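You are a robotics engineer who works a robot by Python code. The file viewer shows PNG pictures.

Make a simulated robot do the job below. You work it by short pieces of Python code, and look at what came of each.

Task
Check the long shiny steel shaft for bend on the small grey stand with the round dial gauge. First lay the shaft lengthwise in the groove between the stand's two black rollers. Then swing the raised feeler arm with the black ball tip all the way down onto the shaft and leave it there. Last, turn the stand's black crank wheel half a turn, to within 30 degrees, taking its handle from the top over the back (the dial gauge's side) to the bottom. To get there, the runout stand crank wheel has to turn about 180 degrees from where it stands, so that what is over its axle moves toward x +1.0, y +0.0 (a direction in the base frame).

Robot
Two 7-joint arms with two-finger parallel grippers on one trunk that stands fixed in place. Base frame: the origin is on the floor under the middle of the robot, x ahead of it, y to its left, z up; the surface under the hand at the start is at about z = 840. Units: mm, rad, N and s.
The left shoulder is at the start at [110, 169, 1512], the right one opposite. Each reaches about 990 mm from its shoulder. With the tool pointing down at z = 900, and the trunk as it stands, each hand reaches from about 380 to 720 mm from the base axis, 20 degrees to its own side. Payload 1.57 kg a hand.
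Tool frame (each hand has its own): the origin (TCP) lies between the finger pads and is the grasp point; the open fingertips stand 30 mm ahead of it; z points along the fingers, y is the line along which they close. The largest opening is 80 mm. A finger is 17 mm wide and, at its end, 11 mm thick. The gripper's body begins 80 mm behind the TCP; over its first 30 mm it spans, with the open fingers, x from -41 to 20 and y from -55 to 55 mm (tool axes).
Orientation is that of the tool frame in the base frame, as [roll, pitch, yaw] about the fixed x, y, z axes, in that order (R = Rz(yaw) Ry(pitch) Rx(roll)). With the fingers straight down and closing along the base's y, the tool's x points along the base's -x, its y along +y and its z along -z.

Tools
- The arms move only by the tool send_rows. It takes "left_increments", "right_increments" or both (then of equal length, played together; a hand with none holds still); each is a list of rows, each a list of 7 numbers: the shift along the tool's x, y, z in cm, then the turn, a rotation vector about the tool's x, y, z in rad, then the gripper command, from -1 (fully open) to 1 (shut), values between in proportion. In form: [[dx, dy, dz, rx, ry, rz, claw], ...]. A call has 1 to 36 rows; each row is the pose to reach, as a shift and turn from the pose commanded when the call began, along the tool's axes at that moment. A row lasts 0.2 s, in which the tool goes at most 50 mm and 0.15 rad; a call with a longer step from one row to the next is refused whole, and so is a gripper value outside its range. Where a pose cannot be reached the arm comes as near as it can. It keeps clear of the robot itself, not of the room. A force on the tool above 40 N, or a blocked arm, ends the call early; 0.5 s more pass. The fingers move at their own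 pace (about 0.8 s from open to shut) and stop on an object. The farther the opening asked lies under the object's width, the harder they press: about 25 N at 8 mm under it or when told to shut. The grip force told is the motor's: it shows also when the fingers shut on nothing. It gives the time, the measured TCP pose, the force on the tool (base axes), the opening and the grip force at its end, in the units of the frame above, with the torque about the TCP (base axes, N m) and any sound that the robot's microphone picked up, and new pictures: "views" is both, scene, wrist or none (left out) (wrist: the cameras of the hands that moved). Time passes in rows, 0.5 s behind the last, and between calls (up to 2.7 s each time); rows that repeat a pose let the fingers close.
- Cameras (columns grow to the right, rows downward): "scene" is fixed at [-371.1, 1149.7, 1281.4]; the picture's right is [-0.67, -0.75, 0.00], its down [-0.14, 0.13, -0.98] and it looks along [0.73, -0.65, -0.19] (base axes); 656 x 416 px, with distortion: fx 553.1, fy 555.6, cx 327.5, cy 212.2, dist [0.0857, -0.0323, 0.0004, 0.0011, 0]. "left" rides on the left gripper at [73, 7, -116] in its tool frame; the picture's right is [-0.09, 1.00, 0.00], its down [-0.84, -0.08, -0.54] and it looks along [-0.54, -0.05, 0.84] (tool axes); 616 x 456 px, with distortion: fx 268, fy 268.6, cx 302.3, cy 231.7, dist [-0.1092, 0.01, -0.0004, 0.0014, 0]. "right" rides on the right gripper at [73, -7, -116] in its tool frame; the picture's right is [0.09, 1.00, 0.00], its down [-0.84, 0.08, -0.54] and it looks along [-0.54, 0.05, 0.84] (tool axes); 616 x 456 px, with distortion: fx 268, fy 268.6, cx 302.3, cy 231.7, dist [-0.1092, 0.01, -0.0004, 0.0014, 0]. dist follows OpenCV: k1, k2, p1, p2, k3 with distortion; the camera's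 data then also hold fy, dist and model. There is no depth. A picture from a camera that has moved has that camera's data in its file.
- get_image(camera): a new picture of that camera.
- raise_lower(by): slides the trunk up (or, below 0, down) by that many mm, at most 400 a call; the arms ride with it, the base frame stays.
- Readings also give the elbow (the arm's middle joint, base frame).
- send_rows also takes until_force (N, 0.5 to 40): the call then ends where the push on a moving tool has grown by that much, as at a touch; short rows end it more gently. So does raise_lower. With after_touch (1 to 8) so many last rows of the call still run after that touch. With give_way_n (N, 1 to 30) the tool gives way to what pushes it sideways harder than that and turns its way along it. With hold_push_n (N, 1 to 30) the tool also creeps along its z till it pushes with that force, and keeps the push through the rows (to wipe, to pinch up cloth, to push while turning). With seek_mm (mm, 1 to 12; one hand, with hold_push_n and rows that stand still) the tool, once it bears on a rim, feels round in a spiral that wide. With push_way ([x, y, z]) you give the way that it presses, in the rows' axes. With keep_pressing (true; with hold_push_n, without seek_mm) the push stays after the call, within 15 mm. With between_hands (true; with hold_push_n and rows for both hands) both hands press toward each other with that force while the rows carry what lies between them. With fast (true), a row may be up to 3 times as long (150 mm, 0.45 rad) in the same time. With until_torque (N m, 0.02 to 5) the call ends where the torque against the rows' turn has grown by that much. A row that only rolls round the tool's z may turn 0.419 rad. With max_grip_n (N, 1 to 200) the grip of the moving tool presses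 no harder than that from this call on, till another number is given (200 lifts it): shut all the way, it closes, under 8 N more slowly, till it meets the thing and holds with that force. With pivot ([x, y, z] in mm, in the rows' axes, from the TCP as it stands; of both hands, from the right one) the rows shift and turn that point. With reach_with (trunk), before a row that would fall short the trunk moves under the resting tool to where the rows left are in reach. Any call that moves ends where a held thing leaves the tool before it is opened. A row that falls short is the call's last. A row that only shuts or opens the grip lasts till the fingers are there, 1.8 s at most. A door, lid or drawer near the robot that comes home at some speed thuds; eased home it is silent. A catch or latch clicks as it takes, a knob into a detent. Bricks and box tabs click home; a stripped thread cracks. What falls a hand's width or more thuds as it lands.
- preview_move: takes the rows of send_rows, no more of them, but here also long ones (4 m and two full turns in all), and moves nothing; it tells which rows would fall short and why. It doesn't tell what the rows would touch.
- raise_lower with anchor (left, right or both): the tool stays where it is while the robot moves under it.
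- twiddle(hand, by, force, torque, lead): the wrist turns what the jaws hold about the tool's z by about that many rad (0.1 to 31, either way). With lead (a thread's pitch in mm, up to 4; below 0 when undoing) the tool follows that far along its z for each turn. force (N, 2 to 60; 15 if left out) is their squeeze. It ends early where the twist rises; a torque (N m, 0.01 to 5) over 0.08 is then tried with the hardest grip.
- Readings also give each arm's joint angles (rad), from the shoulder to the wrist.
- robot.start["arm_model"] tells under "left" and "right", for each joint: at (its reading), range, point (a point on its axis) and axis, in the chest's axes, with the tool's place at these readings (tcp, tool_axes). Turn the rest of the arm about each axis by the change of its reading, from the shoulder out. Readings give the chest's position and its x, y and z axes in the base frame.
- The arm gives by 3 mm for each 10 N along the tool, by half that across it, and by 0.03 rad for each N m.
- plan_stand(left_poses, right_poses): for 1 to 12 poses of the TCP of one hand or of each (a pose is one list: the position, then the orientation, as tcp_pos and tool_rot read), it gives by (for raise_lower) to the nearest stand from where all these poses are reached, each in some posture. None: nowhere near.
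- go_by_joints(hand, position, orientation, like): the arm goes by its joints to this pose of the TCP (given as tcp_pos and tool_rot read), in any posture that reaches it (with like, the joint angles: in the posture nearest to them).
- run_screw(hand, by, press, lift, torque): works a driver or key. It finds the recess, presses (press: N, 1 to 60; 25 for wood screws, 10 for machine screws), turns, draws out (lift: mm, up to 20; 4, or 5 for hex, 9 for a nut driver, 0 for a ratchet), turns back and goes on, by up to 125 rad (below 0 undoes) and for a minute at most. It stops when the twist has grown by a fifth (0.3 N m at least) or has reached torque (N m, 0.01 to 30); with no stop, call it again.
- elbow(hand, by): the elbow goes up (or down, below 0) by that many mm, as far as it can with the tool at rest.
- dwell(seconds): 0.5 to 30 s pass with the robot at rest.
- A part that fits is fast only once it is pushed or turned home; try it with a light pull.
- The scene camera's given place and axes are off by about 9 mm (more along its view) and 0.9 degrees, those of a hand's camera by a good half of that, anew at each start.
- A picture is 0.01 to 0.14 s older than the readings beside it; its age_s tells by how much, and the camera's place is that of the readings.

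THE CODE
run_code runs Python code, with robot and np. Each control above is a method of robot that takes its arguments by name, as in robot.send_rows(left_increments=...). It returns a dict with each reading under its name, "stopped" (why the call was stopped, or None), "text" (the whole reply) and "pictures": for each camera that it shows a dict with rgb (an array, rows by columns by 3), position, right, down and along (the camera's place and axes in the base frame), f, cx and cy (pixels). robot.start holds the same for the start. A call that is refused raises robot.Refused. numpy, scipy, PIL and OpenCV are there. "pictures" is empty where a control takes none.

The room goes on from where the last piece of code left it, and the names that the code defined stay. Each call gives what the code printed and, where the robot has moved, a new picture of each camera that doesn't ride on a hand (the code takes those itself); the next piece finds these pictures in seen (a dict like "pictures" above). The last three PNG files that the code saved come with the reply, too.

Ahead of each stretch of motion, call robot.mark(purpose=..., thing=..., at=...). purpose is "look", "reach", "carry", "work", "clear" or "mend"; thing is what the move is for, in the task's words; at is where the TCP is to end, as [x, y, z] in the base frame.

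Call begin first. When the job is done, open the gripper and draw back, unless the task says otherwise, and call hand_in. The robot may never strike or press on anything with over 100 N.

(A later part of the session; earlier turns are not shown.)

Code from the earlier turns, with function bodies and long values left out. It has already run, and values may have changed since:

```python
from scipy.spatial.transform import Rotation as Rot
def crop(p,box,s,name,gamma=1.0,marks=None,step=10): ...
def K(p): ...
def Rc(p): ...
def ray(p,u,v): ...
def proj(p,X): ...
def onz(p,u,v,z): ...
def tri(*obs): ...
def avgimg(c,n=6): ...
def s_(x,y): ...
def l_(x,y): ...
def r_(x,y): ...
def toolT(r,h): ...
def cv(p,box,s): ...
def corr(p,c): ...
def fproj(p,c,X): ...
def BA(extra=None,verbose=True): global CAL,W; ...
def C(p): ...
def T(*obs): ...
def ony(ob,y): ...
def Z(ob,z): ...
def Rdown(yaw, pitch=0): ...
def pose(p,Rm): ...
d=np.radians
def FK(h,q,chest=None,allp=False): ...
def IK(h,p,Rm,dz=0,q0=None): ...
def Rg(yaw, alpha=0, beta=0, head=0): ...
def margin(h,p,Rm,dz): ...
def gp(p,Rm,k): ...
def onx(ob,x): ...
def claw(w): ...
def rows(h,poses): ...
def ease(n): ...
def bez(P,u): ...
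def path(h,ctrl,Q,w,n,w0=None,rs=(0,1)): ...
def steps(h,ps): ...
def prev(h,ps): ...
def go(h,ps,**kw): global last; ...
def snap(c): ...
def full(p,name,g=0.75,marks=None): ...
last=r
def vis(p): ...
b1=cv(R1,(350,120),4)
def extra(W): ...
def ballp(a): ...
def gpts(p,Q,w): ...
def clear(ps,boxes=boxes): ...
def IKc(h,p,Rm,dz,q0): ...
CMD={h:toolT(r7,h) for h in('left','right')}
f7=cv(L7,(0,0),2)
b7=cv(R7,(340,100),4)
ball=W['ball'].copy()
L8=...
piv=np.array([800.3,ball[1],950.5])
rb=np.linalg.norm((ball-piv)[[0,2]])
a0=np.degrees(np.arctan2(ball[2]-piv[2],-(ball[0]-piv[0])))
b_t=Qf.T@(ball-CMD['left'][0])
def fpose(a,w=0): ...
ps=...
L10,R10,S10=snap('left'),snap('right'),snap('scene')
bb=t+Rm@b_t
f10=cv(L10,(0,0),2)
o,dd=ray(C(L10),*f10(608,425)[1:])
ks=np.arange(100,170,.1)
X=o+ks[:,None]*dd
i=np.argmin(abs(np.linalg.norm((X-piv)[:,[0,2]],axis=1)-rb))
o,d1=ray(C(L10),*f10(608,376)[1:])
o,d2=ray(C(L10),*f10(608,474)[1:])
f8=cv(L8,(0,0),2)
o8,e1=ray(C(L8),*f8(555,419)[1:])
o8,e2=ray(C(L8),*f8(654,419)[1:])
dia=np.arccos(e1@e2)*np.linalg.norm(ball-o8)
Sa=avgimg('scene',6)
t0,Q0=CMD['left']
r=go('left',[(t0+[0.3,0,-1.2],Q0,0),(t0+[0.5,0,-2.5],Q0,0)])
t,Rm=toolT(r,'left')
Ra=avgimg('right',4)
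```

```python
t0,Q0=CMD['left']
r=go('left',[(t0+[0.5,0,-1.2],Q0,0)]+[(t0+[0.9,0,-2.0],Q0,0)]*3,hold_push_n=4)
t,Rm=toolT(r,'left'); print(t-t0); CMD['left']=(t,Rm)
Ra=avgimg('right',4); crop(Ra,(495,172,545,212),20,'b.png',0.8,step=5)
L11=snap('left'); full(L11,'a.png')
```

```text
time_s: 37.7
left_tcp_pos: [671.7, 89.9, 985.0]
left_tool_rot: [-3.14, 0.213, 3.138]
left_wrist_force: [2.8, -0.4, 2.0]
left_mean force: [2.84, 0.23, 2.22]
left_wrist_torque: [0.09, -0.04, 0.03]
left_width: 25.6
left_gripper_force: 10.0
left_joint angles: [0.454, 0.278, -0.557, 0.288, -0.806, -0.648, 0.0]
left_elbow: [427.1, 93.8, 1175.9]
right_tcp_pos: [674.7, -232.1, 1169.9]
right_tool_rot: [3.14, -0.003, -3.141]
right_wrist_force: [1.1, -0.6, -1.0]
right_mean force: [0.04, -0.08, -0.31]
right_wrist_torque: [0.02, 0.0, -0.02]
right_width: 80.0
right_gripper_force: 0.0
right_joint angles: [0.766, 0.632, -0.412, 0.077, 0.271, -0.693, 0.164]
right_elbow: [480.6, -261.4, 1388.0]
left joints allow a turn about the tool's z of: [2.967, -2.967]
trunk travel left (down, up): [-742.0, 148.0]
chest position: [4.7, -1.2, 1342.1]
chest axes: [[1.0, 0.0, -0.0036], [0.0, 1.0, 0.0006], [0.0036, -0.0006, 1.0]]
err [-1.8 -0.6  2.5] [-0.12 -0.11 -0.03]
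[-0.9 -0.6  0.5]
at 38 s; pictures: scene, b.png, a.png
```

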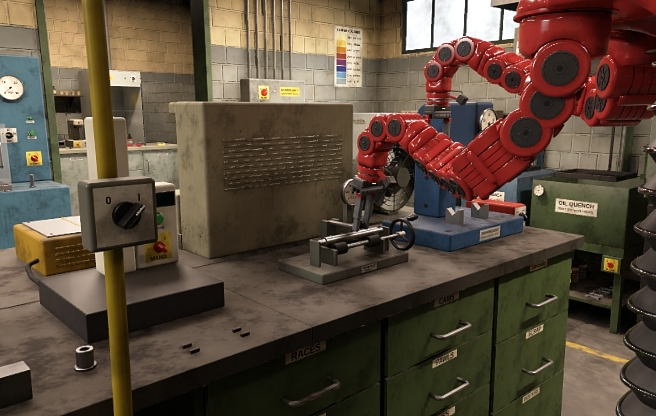

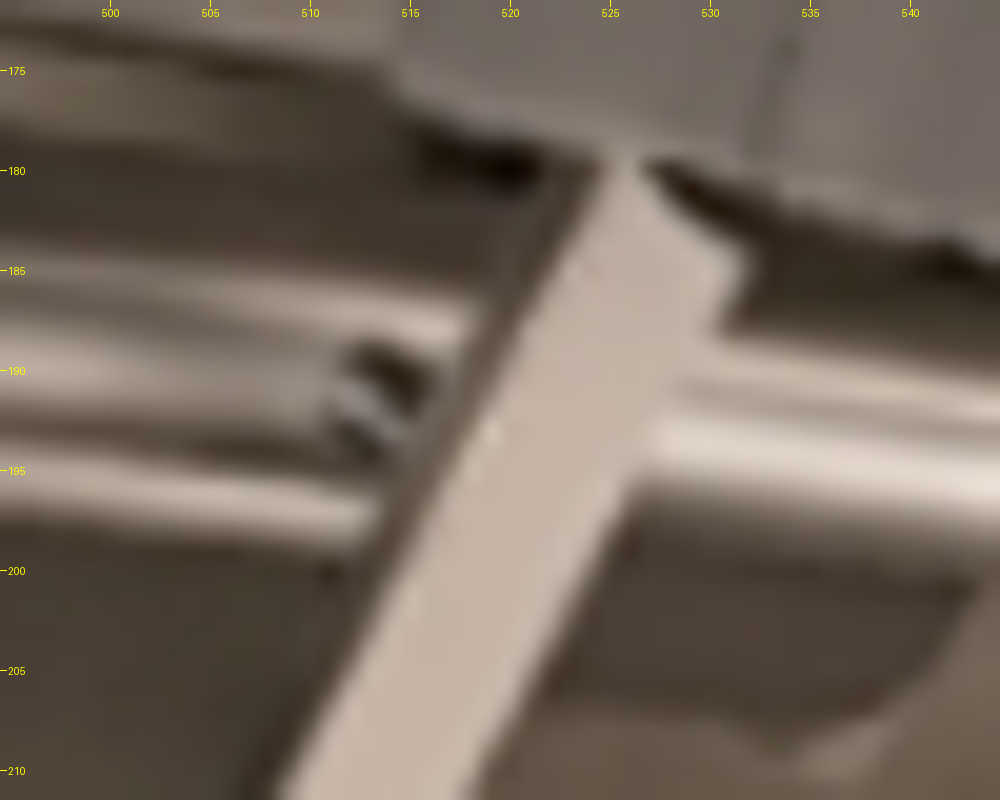

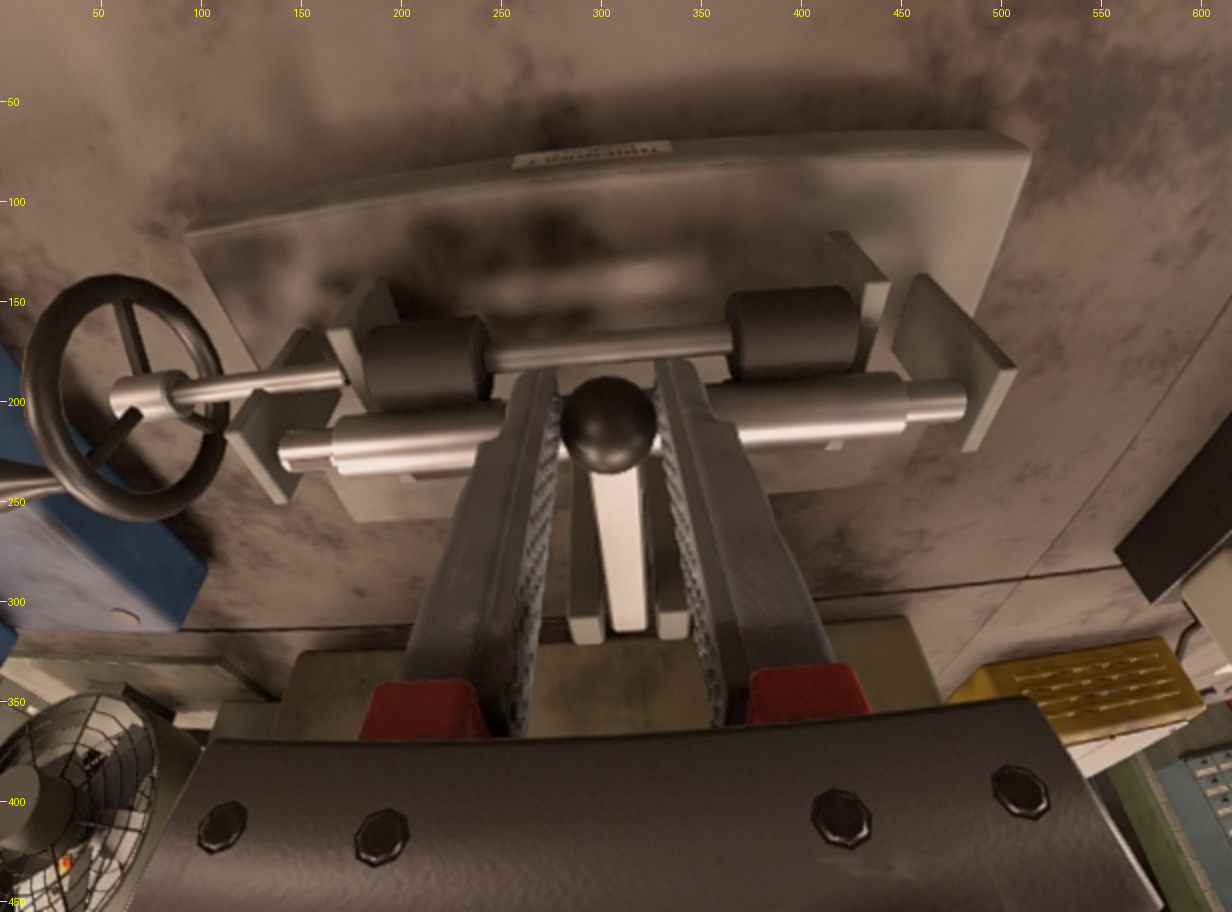

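```python
t0,Q0=CMD['left']; tl=np.array([670.,190,1100]); Ql=Rg(0,4)
ps=[(t0,Q0,44)]+path('left',[t0-75*Q0[:,2],tl+[0,-60,0],tl],Ql,80,11,w0=44,rs=(0.2,1))
txt=robot.preview_move(left_increments=rows('left',ps))['text']; print(txt,steps('left',ps),clear(ps))
if 'every row' in txt:
    robot.mark(purpose='clear',thing='feeler arm with the black ball tip',at=tl.tolist())
    r12=go('left',ps)
L12,R12,S12=snap('left'),snap('right'),snap('scene')
print('handle',[Z(b1(*q),955.3) for q in((68,294),(185,291),(180,382),(335,345),(330,370))])
print('handle',[Z(b7(*q),955.3) for q in((32,223),(27,272),(108,221),(102,281),(219,257),(216,274))])
print('axle',Z(b1(400,291),910),Z(b7(262,238),910),Z(f10(190,392),910),Z(f7(585,645),910))
full(L12,'a.png'); crop(R12,(495,172,545,212),20,'b.png',0.8,step=5); crop(S12,(270,165,430,295),8,'c.png',0.7)
```

```text
left hand would fall short: row 6, 7, 8, 9, 10 (row 6: joint 3, 6 at its end (1 is at the shoulder); short by 23.0 mm and 0.017 rad; another posture of the arm reaches the last pose; with reach_with the robot looks for a place from which the rows are in reach) (np.float64(21.9), 0.024) {'dial': np.float64(78.3), 'shaft': np.float64(19.8), 'cheeks': np.float64(100.6), 'probe': np.float64(121.7)}
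handle [array([ 685.3, -170.2,  955.3]), array([ 682. , -145. ,  955.3]), array([ 703.8, -140.1,  955.3]), array([ 691.1, -107.1,  955.3]), array([ 697.4, -106.1,  955.3])]
handle [array([ 686.7, -168.9,  955.3]), array([ 702.4, -167.8,  955.3]), array([ 683.6, -145.4,  955.3]), array([ 702.9, -143.3,  955.3]), array([ 691.1, -107.5,  955.3]), array([ 696.7, -107. ,  955.3])]
axle [693.8 -67.3 910. ] [695.4 -76.1 910. ] [693.  -74.8 910. ] [693.1 -76.  910. ]
at 38 s; pictures: scene, a.png, b.png, c.png
```

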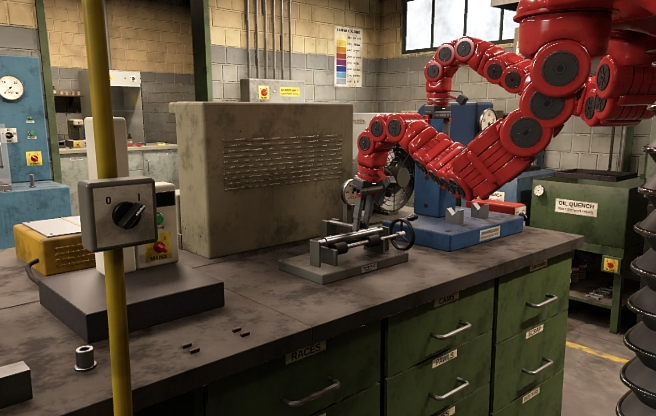

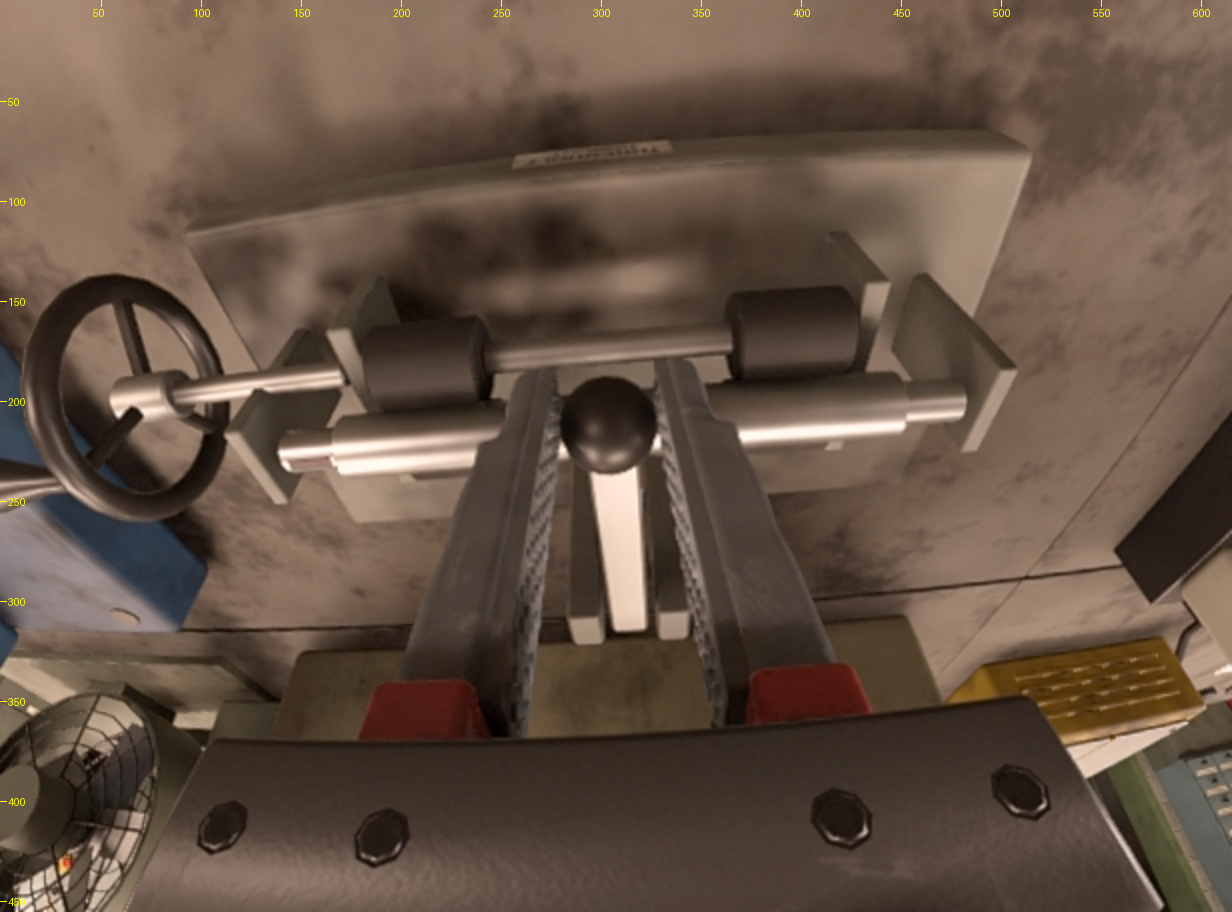

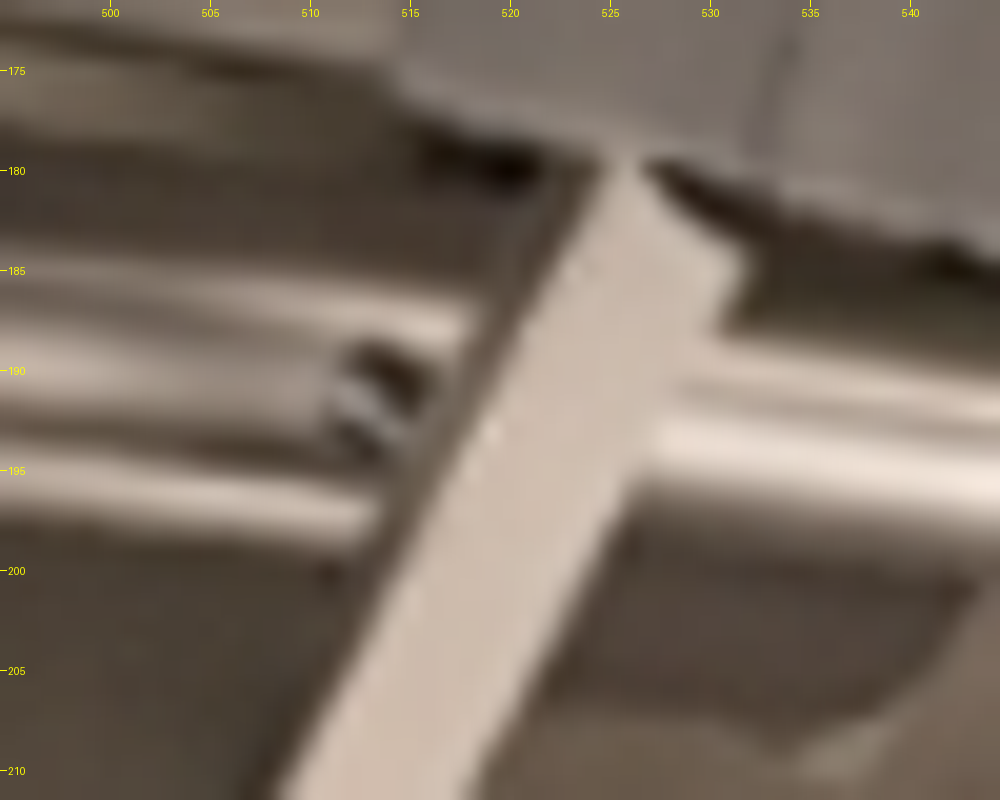

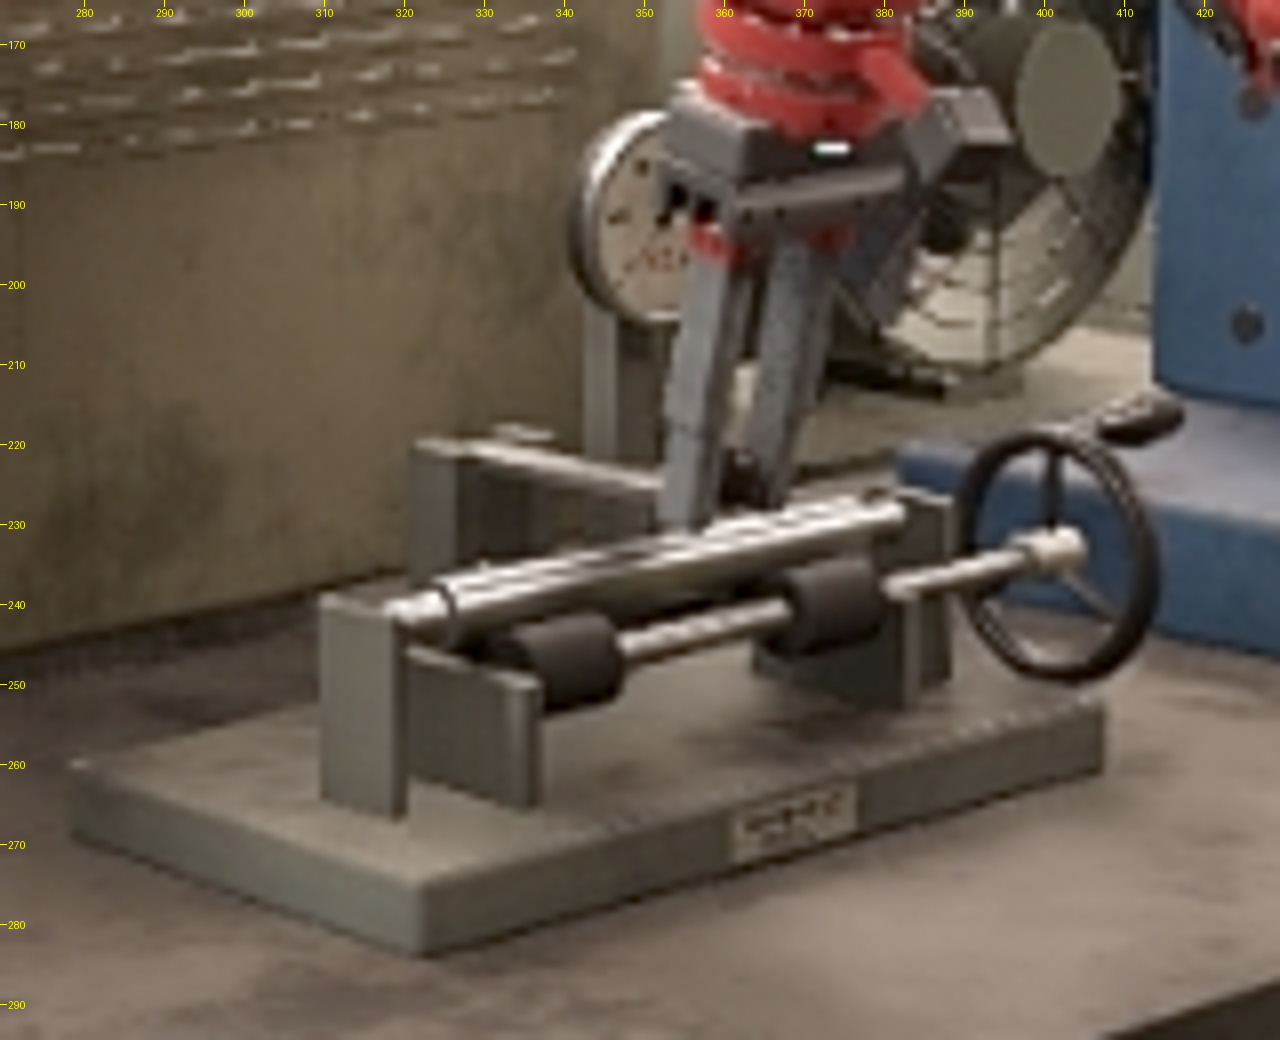

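```python
ok=None
for tl,pl in (([700.,200,1080],10),([710.,200,1080],12),([700.,220,1060],10),([720.,200,1080],14)):
    tl=np.array(tl); ps=[(t0,Q0,44)]+path('left',[t0+[2,0,60],tl+[-5,-60,-5],tl],Rg(0,pl),80,11,w0=44,rs=(0.2,1))
    txt=robot.preview_move(left_increments=rows('left',ps))['text']; print(tl,txt,steps('left',ps),clear(ps))
    if 'every row' in txt: ok=ps; break
if ok:
    print([p[0].round().tolist() for p in ok[:7]])
    robot.mark(purpose='clear',thing='feeler arm with the black ball tip',at=tl.tolist())
    r12=go('left',ok)
    L12,R12,S12=snap('left'),snap('right'),snap('scene')
    full(L12,'a.png'); crop(R12,(495,172,545,212),20,'b.png',0.8,step=5); crop(S12,(270,165,430,295),8,'c.png',0.7)
    hub=np.array([693.5,-152,910.]); rh=45.3
    def hp(a): return hub+rh*np.array([np.sin(d(a)),0,np.cos(d(a))])
    CMD['right']=toolT(r12,'right'); tr=CMD['right'][0]
    for al,be in((10,8),(6,8),(8,5)):
        Qc=Rg(90,al,be); pre=hp(0)-70*Qc[:,2]
        ps=path('right',[tr+[5,30,-40],pre-40*Qc[:,2],pre],Qc,42,18,w0=80)
        prev('right',ps+[(hp(a)-18*Qc[:,2],Qc,20) for a in range(0,181,20)]+[(hp(180)-150*Qc[:,2],Qc,40)])
```

```text
[ 700.  200. 1080.] every row is in reach (np.float64(21.5), 0.007) {'dial': np.float64(75.5), 'shaft': np.float64(19.8), 'cheeks': np.float64(100.1), 'probe': np.float64(107.2)}
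[[672.0, 90.0, 985.0], [672.0, 90.0, 989.0], [673.0, 91.0, 1000.0], [675.0, 95.0, 1015.0], [678.0, 102.0, 1031.0], [682.0, 115.0, 1046.0], [687.0, 131.0, 1059.0]]
time_s: 42.1
left_tcp_pos: [699.6, 199.5, 1076.9]
left_tool_rot: [-3.139, 0.17, -3.135]
left_wrist_force: [-0.2, -0.5, 1.1]
left_wrist_torque: [0.02, 0.0, -0.01]
left_width: 79.7
left_gripper_force: 0.1
left_joint angles: [0.827, 0.452, -0.553, 0.178, -0.257, -0.665, 0.131]
left_elbow: [466.4, 224.8, 1270.6]
right_tcp_pos: [674.4, -231.6, 1170.3]
right_tool_rot: [-3.141, -0.003, -3.141]
right_wrist_force: [-0.2, -1.2, -0.7]
right_wrist_torque: [-0.02, 0.02, -0.02]
right_width: 80.0
right_gripper_force: 0.0
right_joint angles: [0.766, 0.632, -0.412, 0.077, 0.271, -0.693, 0.164]
right_elbow: [478.5, -264.0, 1384.6]
left joints allow a turn about the tool's z of: [3.142, -2.793]
trunk travel left (down, up): [-742.0, 148.0]
chest position: [3.8, 0.5, 1343.9]
chest axes: [[1.0, 0.0, -0.0034], [0.0, 1.0, 0.0001], [0.0034, -0.0001, 1.0]]
err [-0.4 -0.5 -3.1] [-0.15  0.26  0.35]
(np.float64(132.0), 0.132) every row is in reach
(np.float64(132.0), 0.132) every row is in reach
(np.float64(132.0), 0.131) every row is in reach
at 42 s; pictures: scene, a.png, b.png, c.png
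```

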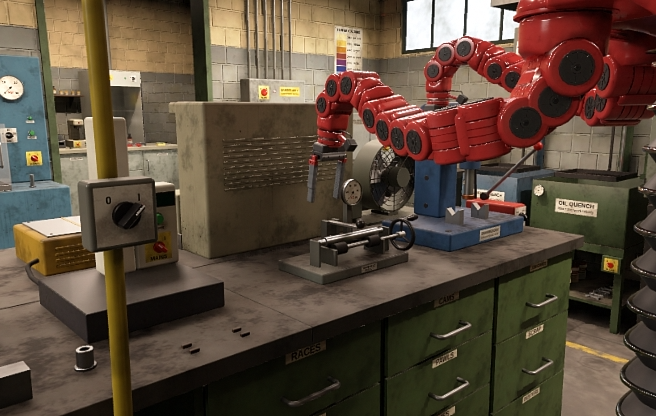

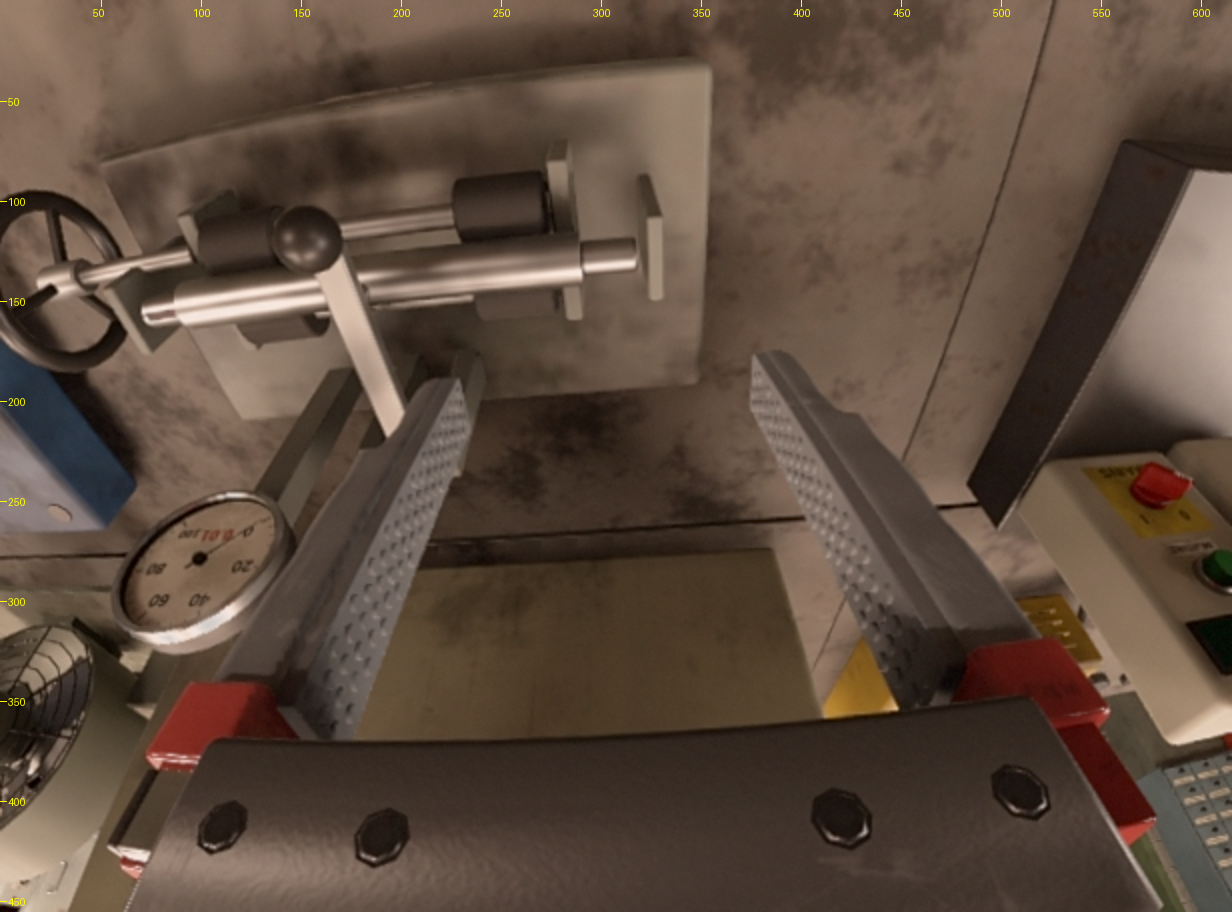

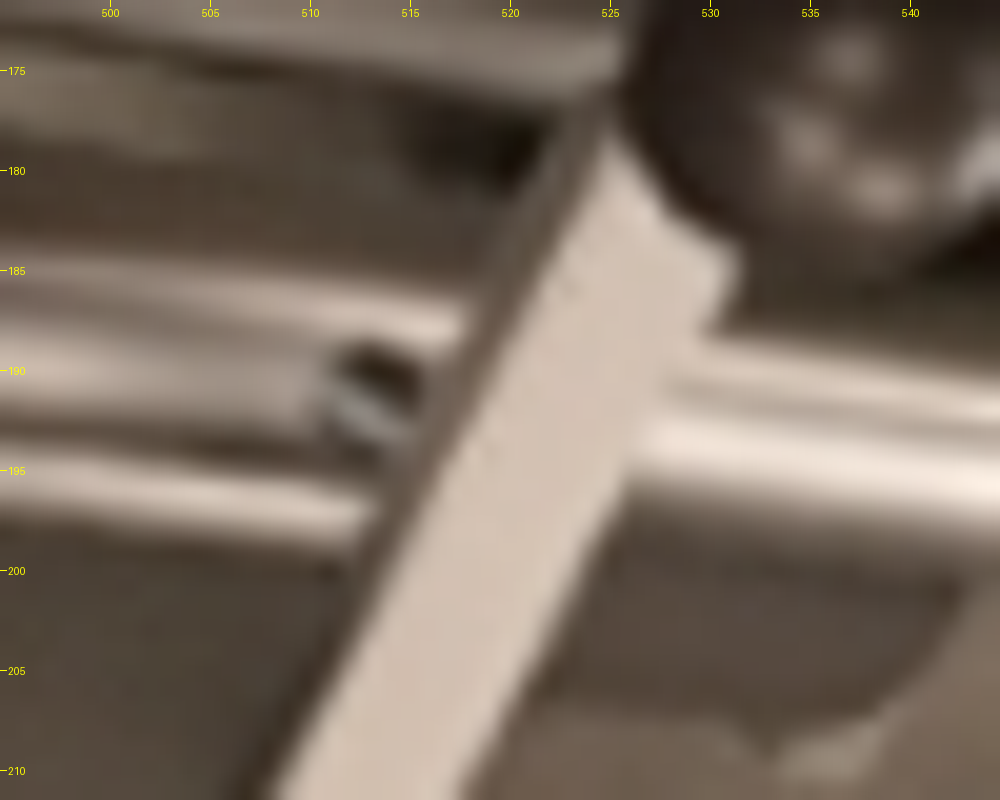

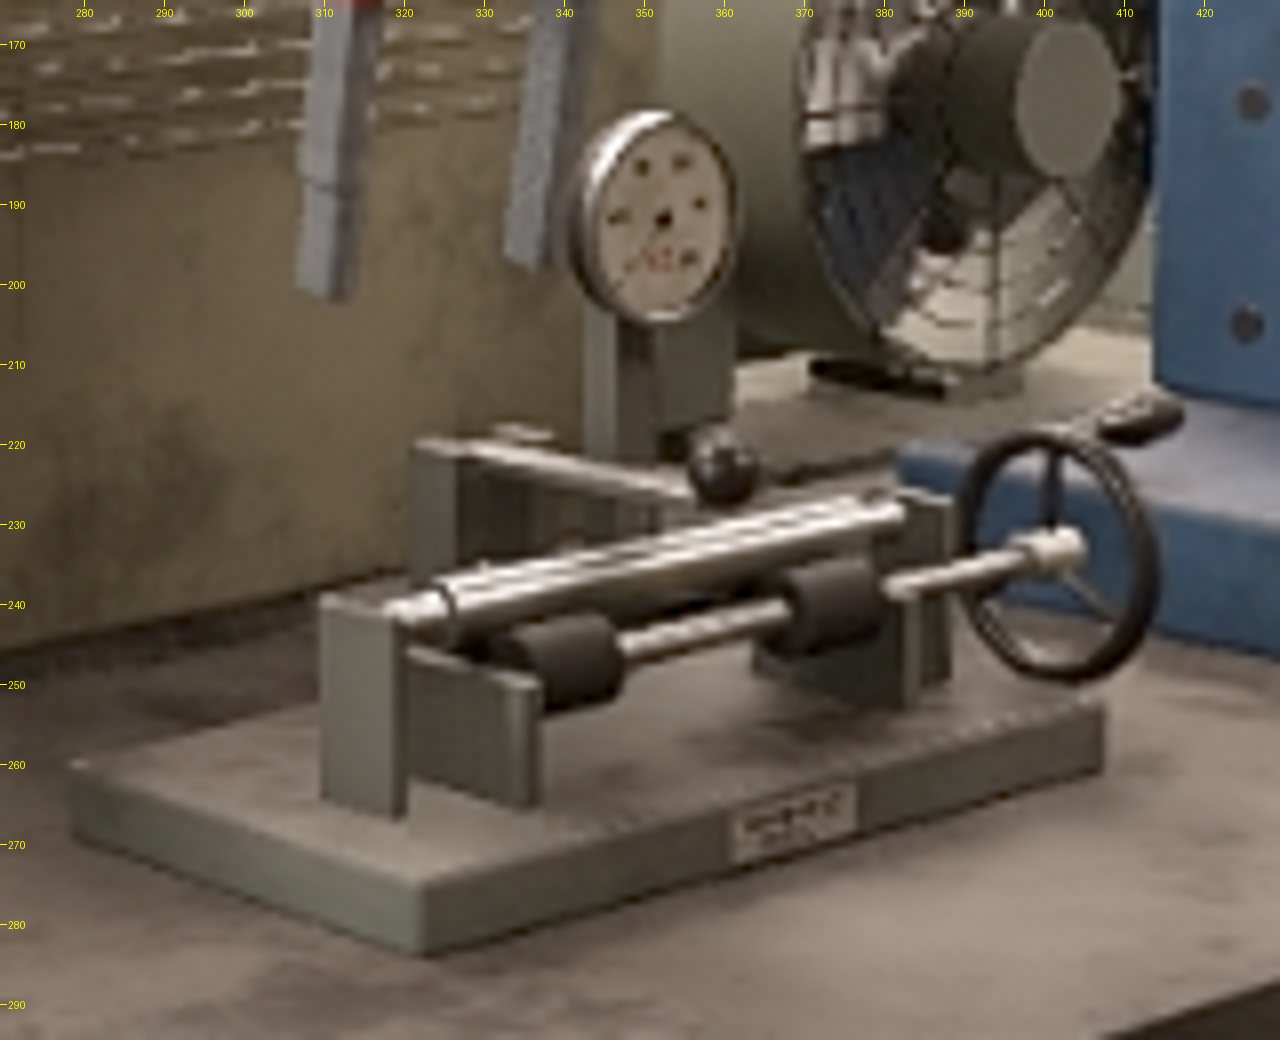

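```python
hub=np.array([693.5,-151,910.]); Qc=Rg(90,8,8); tg=hp(0)-18*Qc[:,2]
ps=path('right',[tr+[5,35,-30],tg-100*Qc[:,2],tg],Qc,42,20,w0=80,rs=(0,0.9))
txt=robot.preview_move(right_increments=rows('right',ps))['text']; print(txt,steps('right',ps))
if 'every row' in txt:
    robot.mark(purpose='reach',thing="handle of the stand's black crank wheel",at=tg.round().tolist())
    r13=go('right',ps); L13,R13,S13=snap('left'),snap('right'),snap('scene')
    t,Rm=toolT(r13,'right'); print('handle in tool',Rm.T@(hp(0)-t))
    mk=np.array([hp(0),[693.5,-170,955.3],[693.5,-113,910]]+[hp(a)+[0,50,0] for a in range(0,360,30)])
    full(R13,'a.png',marks=proj(C(R13),mk)); crop(S13,(340,165,460,275),8,'c.png',0.7,proj(C(S13),mk))
```

```text
every row is in reach (np.float64(17.3), 0.132)
time_s: 47.2
left_tcp_pos: [699.7, 199.4, 1076.9]
left_tool_rot: [-3.139, 0.17, -3.135]
left_wrist_force: [0.7, -0.1, -0.6]
left_wrist_torque: [0.0, -0.01, -0.03]
left_width: 79.7
left_gripper_force: 0.0
left_joint angles: [0.826, 0.452, -0.552, 0.178, -0.257, -0.667, 0.131]
left_elbow: [467.3, 223.6, 1268.0]
right_tcp_pos: [690.5, -153.1, 973.5]
right_tool_rot: [-3.0, 0.144, -1.556]
right_wrist_force: [0.2, 0.2, 0.1]
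right_wrist_torque: [-0.02, 0.01, -0.01]
right_width: 41.4
right_gripper_force: 0.1
right_joint angles: [0.934, 0.524, -0.593, -0.005, 0.105, -0.459, -1.335]
right_elbow: [469.9, -241.0, 1263.6]
right joints allow a turn about the tool's z of: [4.363, -1.571]
trunk travel left (down, up): [-742.0, 148.0]
chest position: [3.7, 0.6, 1343.6]
chest axes: [[1.0, 0.0, -0.0034], [0.0, 1.0, 0.0], [0.0034, 0.0, 1.0]]
err [-0.5  0.4  0.5] [ 0.33 -0.03 -0.28]
handle in tool [ 0.57764255 -0.41698766 18.5510768 ]
at 47 s; pictures: scene, a.png, c.png
```

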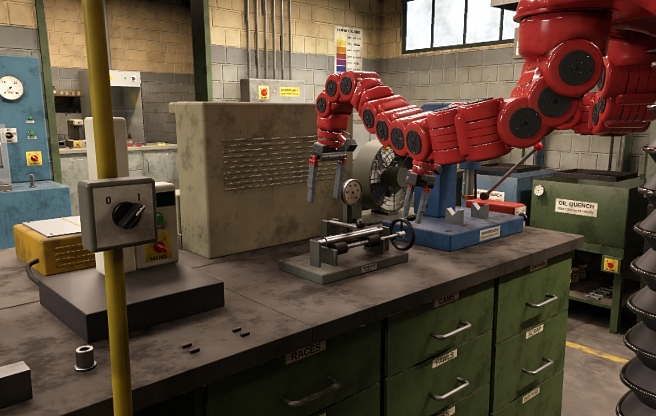

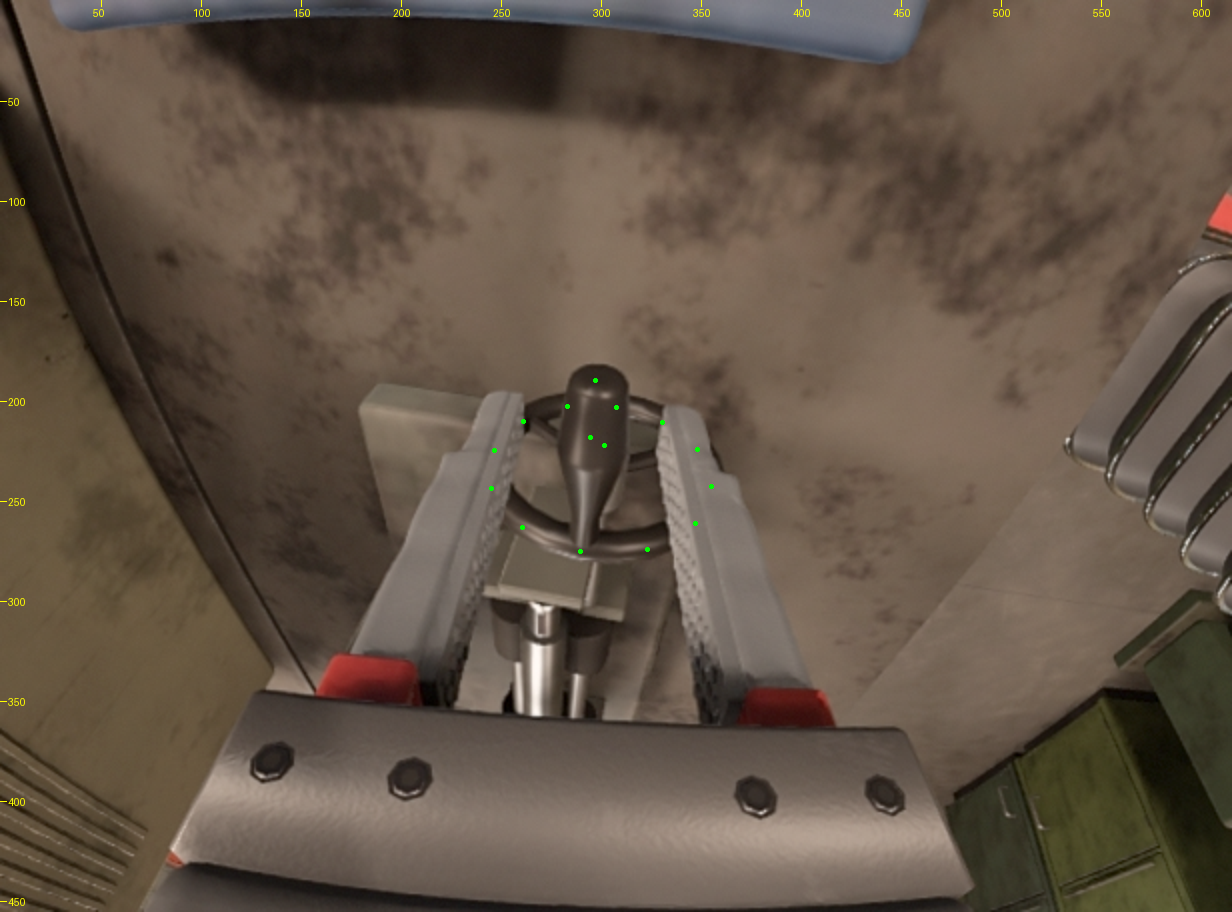

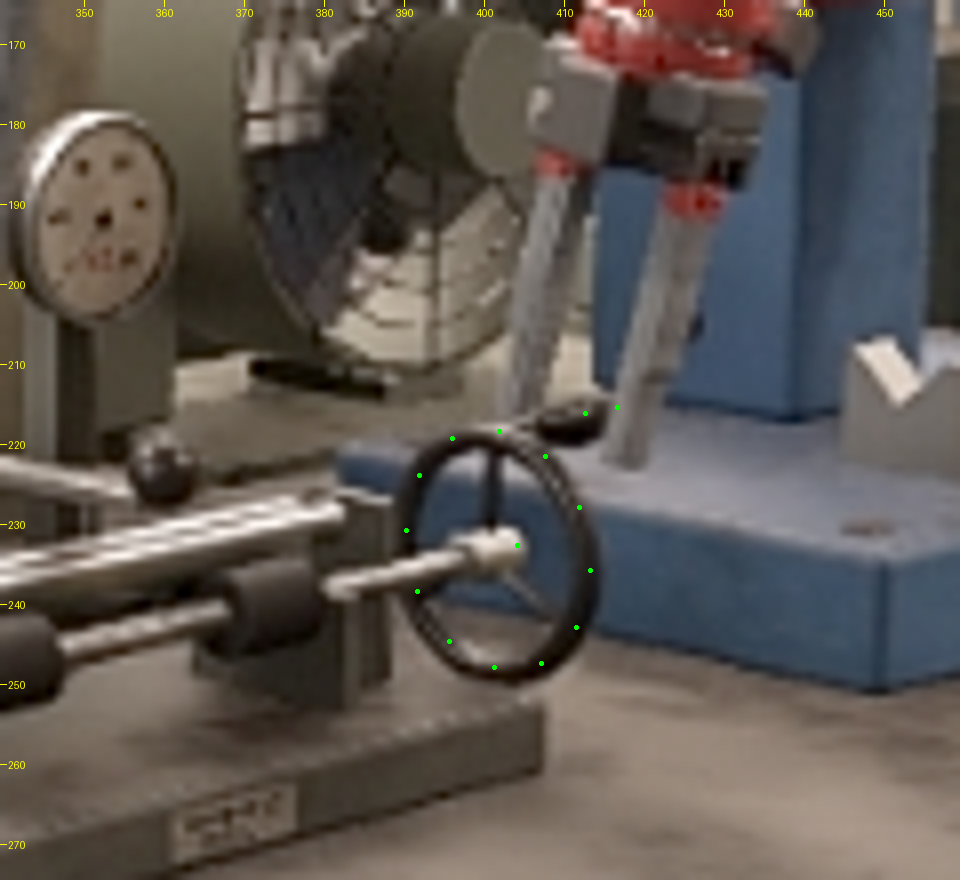

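```python
rh=44.5; hub=np.array([693.5,-151,909.8]); tc=CMD['right'][0].copy()
def cpose(a,w=0): return (tc+hp(a)-hp(0),Qc,w)
robot.mark(purpose='work',thing="the stand's black crank wheel",at=cpose(180)[0].round().tolist())
r=go('right',[cpose(0)],max_grip_n=10)
R14a=snap('right')
if 12<r['right_width']<24:
    r14=go('right',[cpose(75*u) for u in ease(10)]); L14,R14,S14=snap('left'),snap('right'),snap('scene')
    mk=np.array([hp(75),hp(75)+[0,-19,0],hp(75)+[0,50,0]])
    full(R14,'a.png',marks=proj(C(R14),mk)); crop(L14,(0,60,360,340),3,'b.png',0.7); crop(S14,(340,165,460,275),8,'c.png',0.7,proj(C(S14),mk))
```

```text
time_s: 48.7
left_tcp_pos: [699.8, 199.3, 1076.9]
left_tool_rot: [-3.139, 0.17, -3.135]
left_wrist_force: [-0.3, 0.0, 0.1]
left_mean force: [-0.05, 0.04, -0.07]
left_wrist_torque: [0.01, -0.03, 0.01]
left_width: 79.7
left_gripper_force: 0.0
left_joint angles: [0.826, 0.452, -0.552, 0.178, -0.257, -0.667, 0.131]
left_elbow: [467.3, 223.6, 1268.0]
right_tcp_pos: [690.7, -152.3, 975.3]
right_tool_rot: [-2.998, 0.138, -1.554]
right_wrist_force: [0.0, 0.4, 0.3]
right_mean force: [0.17, -0.05, 0.13]
right_wrist_torque: [0.01, -0.05, 0.0]
right_width: 21.4
right_gripper_force: 9.6
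right_joint angles: [0.939, 0.525, -0.6, -0.007, 0.105, -0.457, -1.326]
right_elbow: [466.4, -241.4, 1263.0]
right joints allow a turn about the tool's z of: [4.363, -1.571]
trunk travel left (down, up): [-742.0, 148.0]
chest position: [4.0, 0.6, 1343.6]
chest axes: [[1.0, 0.0, -0.0036], [0.0, 1.0, 0.0], [0.0036, 0.0, 1.0]]
err [-0.3  1.2  2.3] [-0.01 -0.15 -0.18]
time_s: 51.2
left_tcp_pos: [699.7, 199.6, 1077.0]
left_tool_rot: [-3.139, 0.17, -3.135]
left_wrist_force: [0.7, 0.4, 0.9]
left_wrist_torque: [-0.01, 0.03, 0.0]
left_width: 79.7
left_gripper_force: 0.0
left_joint angles: [0.826, 0.452, -0.552, 0.178, -0.257, -0.667, 0.129]
left_elbow: [467.3, 223.6, 1268.0]
right_tcp_pos: [734.1, -153.7, 941.0]
right_tool_rot: [-3.0, 0.14, -1.553]
right_wrist_force: [0.8, -0.4, 1.1]
right_wrist_torque: [0.0, 0.02, 0.01]
right_width: 21.4
right_gripper_force: 10.3
right_joint angles: [0.548, 0.494, -0.342, 0.003, 0.066, -0.452, -1.461]
right_elbow: [506.0, -218.7, 1238.7]
right joints allow a turn about the tool's z of: [4.712, -1.396]
trunk travel left (down, up): [-742.0, 148.0]
chest position: [3.8, 0.7, 1343.6]
chest axes: [[1.0, 0.0001, -0.0034], [-0.0001, 1.0, -0.0001], [0.0034, 0.0001, 1.0]]
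err [ 0.1 -0.2  1. ] [ 0.1  -0.03 -0.11]
at 51 s; pictures: scene, a.png, b.png, c.png
```

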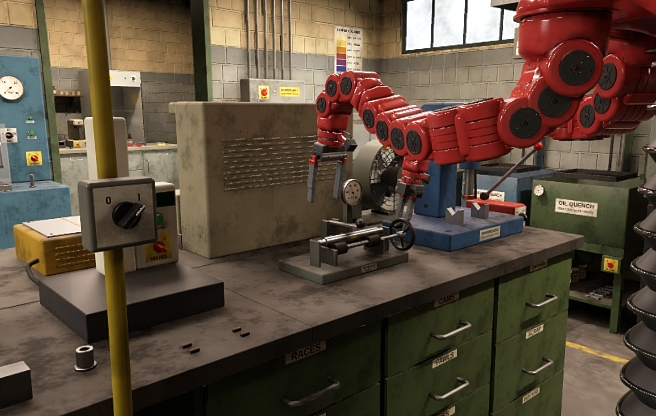

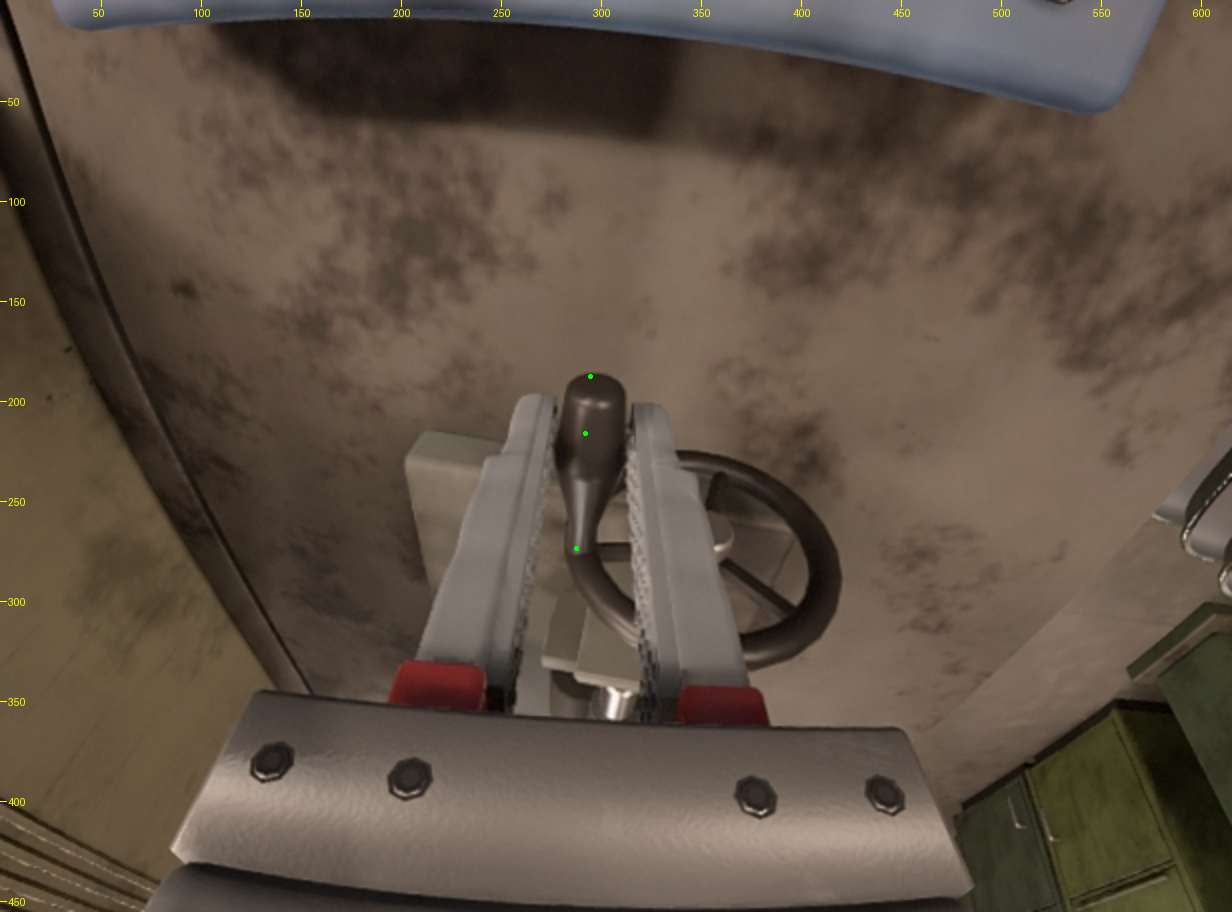

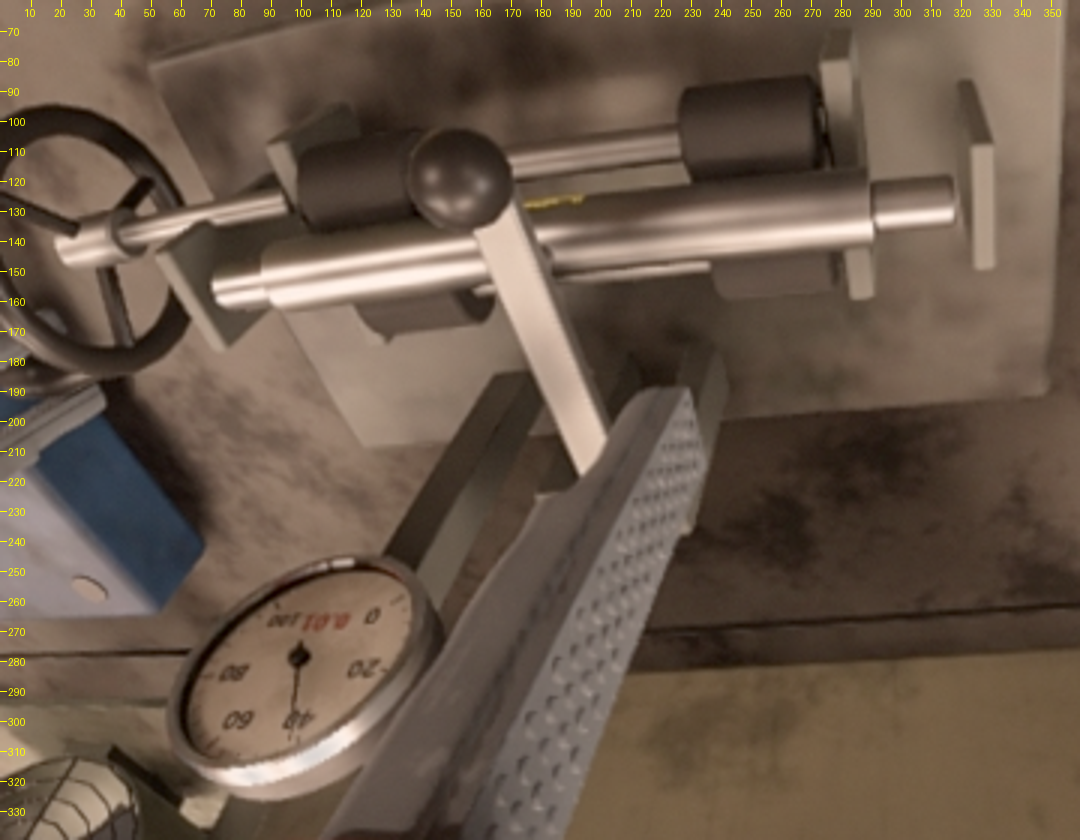

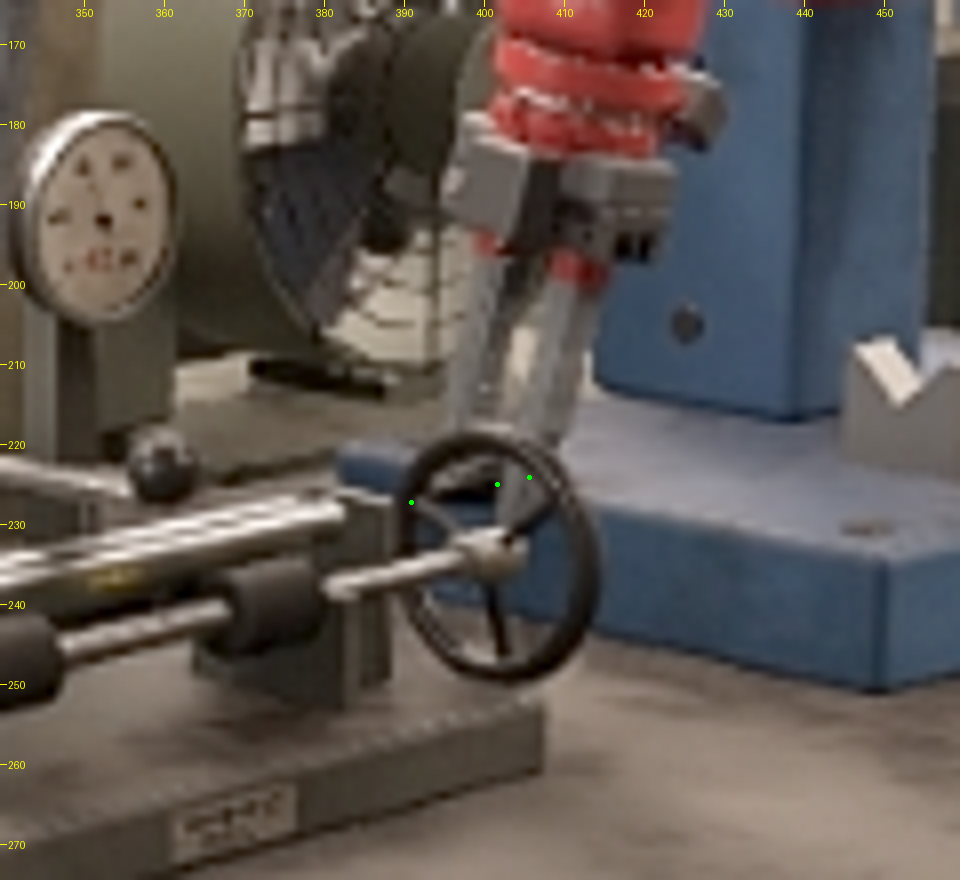

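```python
r15=go('right',[cpose(75+106*u) for u in ease(13)]); L15,R15,S15=snap('left'),snap('right'),snap('scene')
mk=np.array([hp(180),hp(180)+[0,-19,0],hp(180)+[0,50,0]])
full(R15,'a.png',marks=proj(C(R15),mk)); crop(L15,(0,60,360,340),3,'b.png',0.7); crop(S15,(340,165,460,275),8,'c.png',0.7,proj(C(S15),mk))
```

```text
time_s: 54.1
left_tcp_pos: [699.9, 199.6, 1076.8]
left_tool_rot: [-3.139, 0.17, -3.135]
left_wrist_force: [0.5, 0.3, 0.1]
left_wrist_torque: [0.0, -0.01, 0.02]
left_width: 79.7
left_gripper_force: 0.1
left_joint angles: [0.826, 0.452, -0.552, 0.178, -0.257, -0.667, 0.131]
left_elbow: [467.3, 223.6, 1268.0]
right_tcp_pos: [689.3, -153.3, 886.0]
right_tool_rot: [-3.0, 0.142, -1.553]
right_wrist_force: [2.4, 0.6, 0.2]
right_wrist_torque: [-0.01, -0.01, 0.03]
right_width: 21.4
right_gripper_force: 9.4
right_joint angles: [0.754, 0.517, -0.483, -0.091, 0.11, -0.342, -1.414]
right_elbow: [485.2, -228.9, 1227.3]
right joints allow a turn about the tool's z of: [4.887, -1.571]
trunk travel left (down, up): [-742.0, 148.0]
chest position: [4.2, 0.7, 1343.7]
chest axes: [[1.0, 0.0001, -0.0038], [-0.0001, 1.0, -0.0001], [0.0038, 0.0001, 1.0]]
err [-0.9  0.2  2. ] [ 0.21 -0.03 -0.11]
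at 54 s; pictures: scene, a.png, b.png, c.png
```

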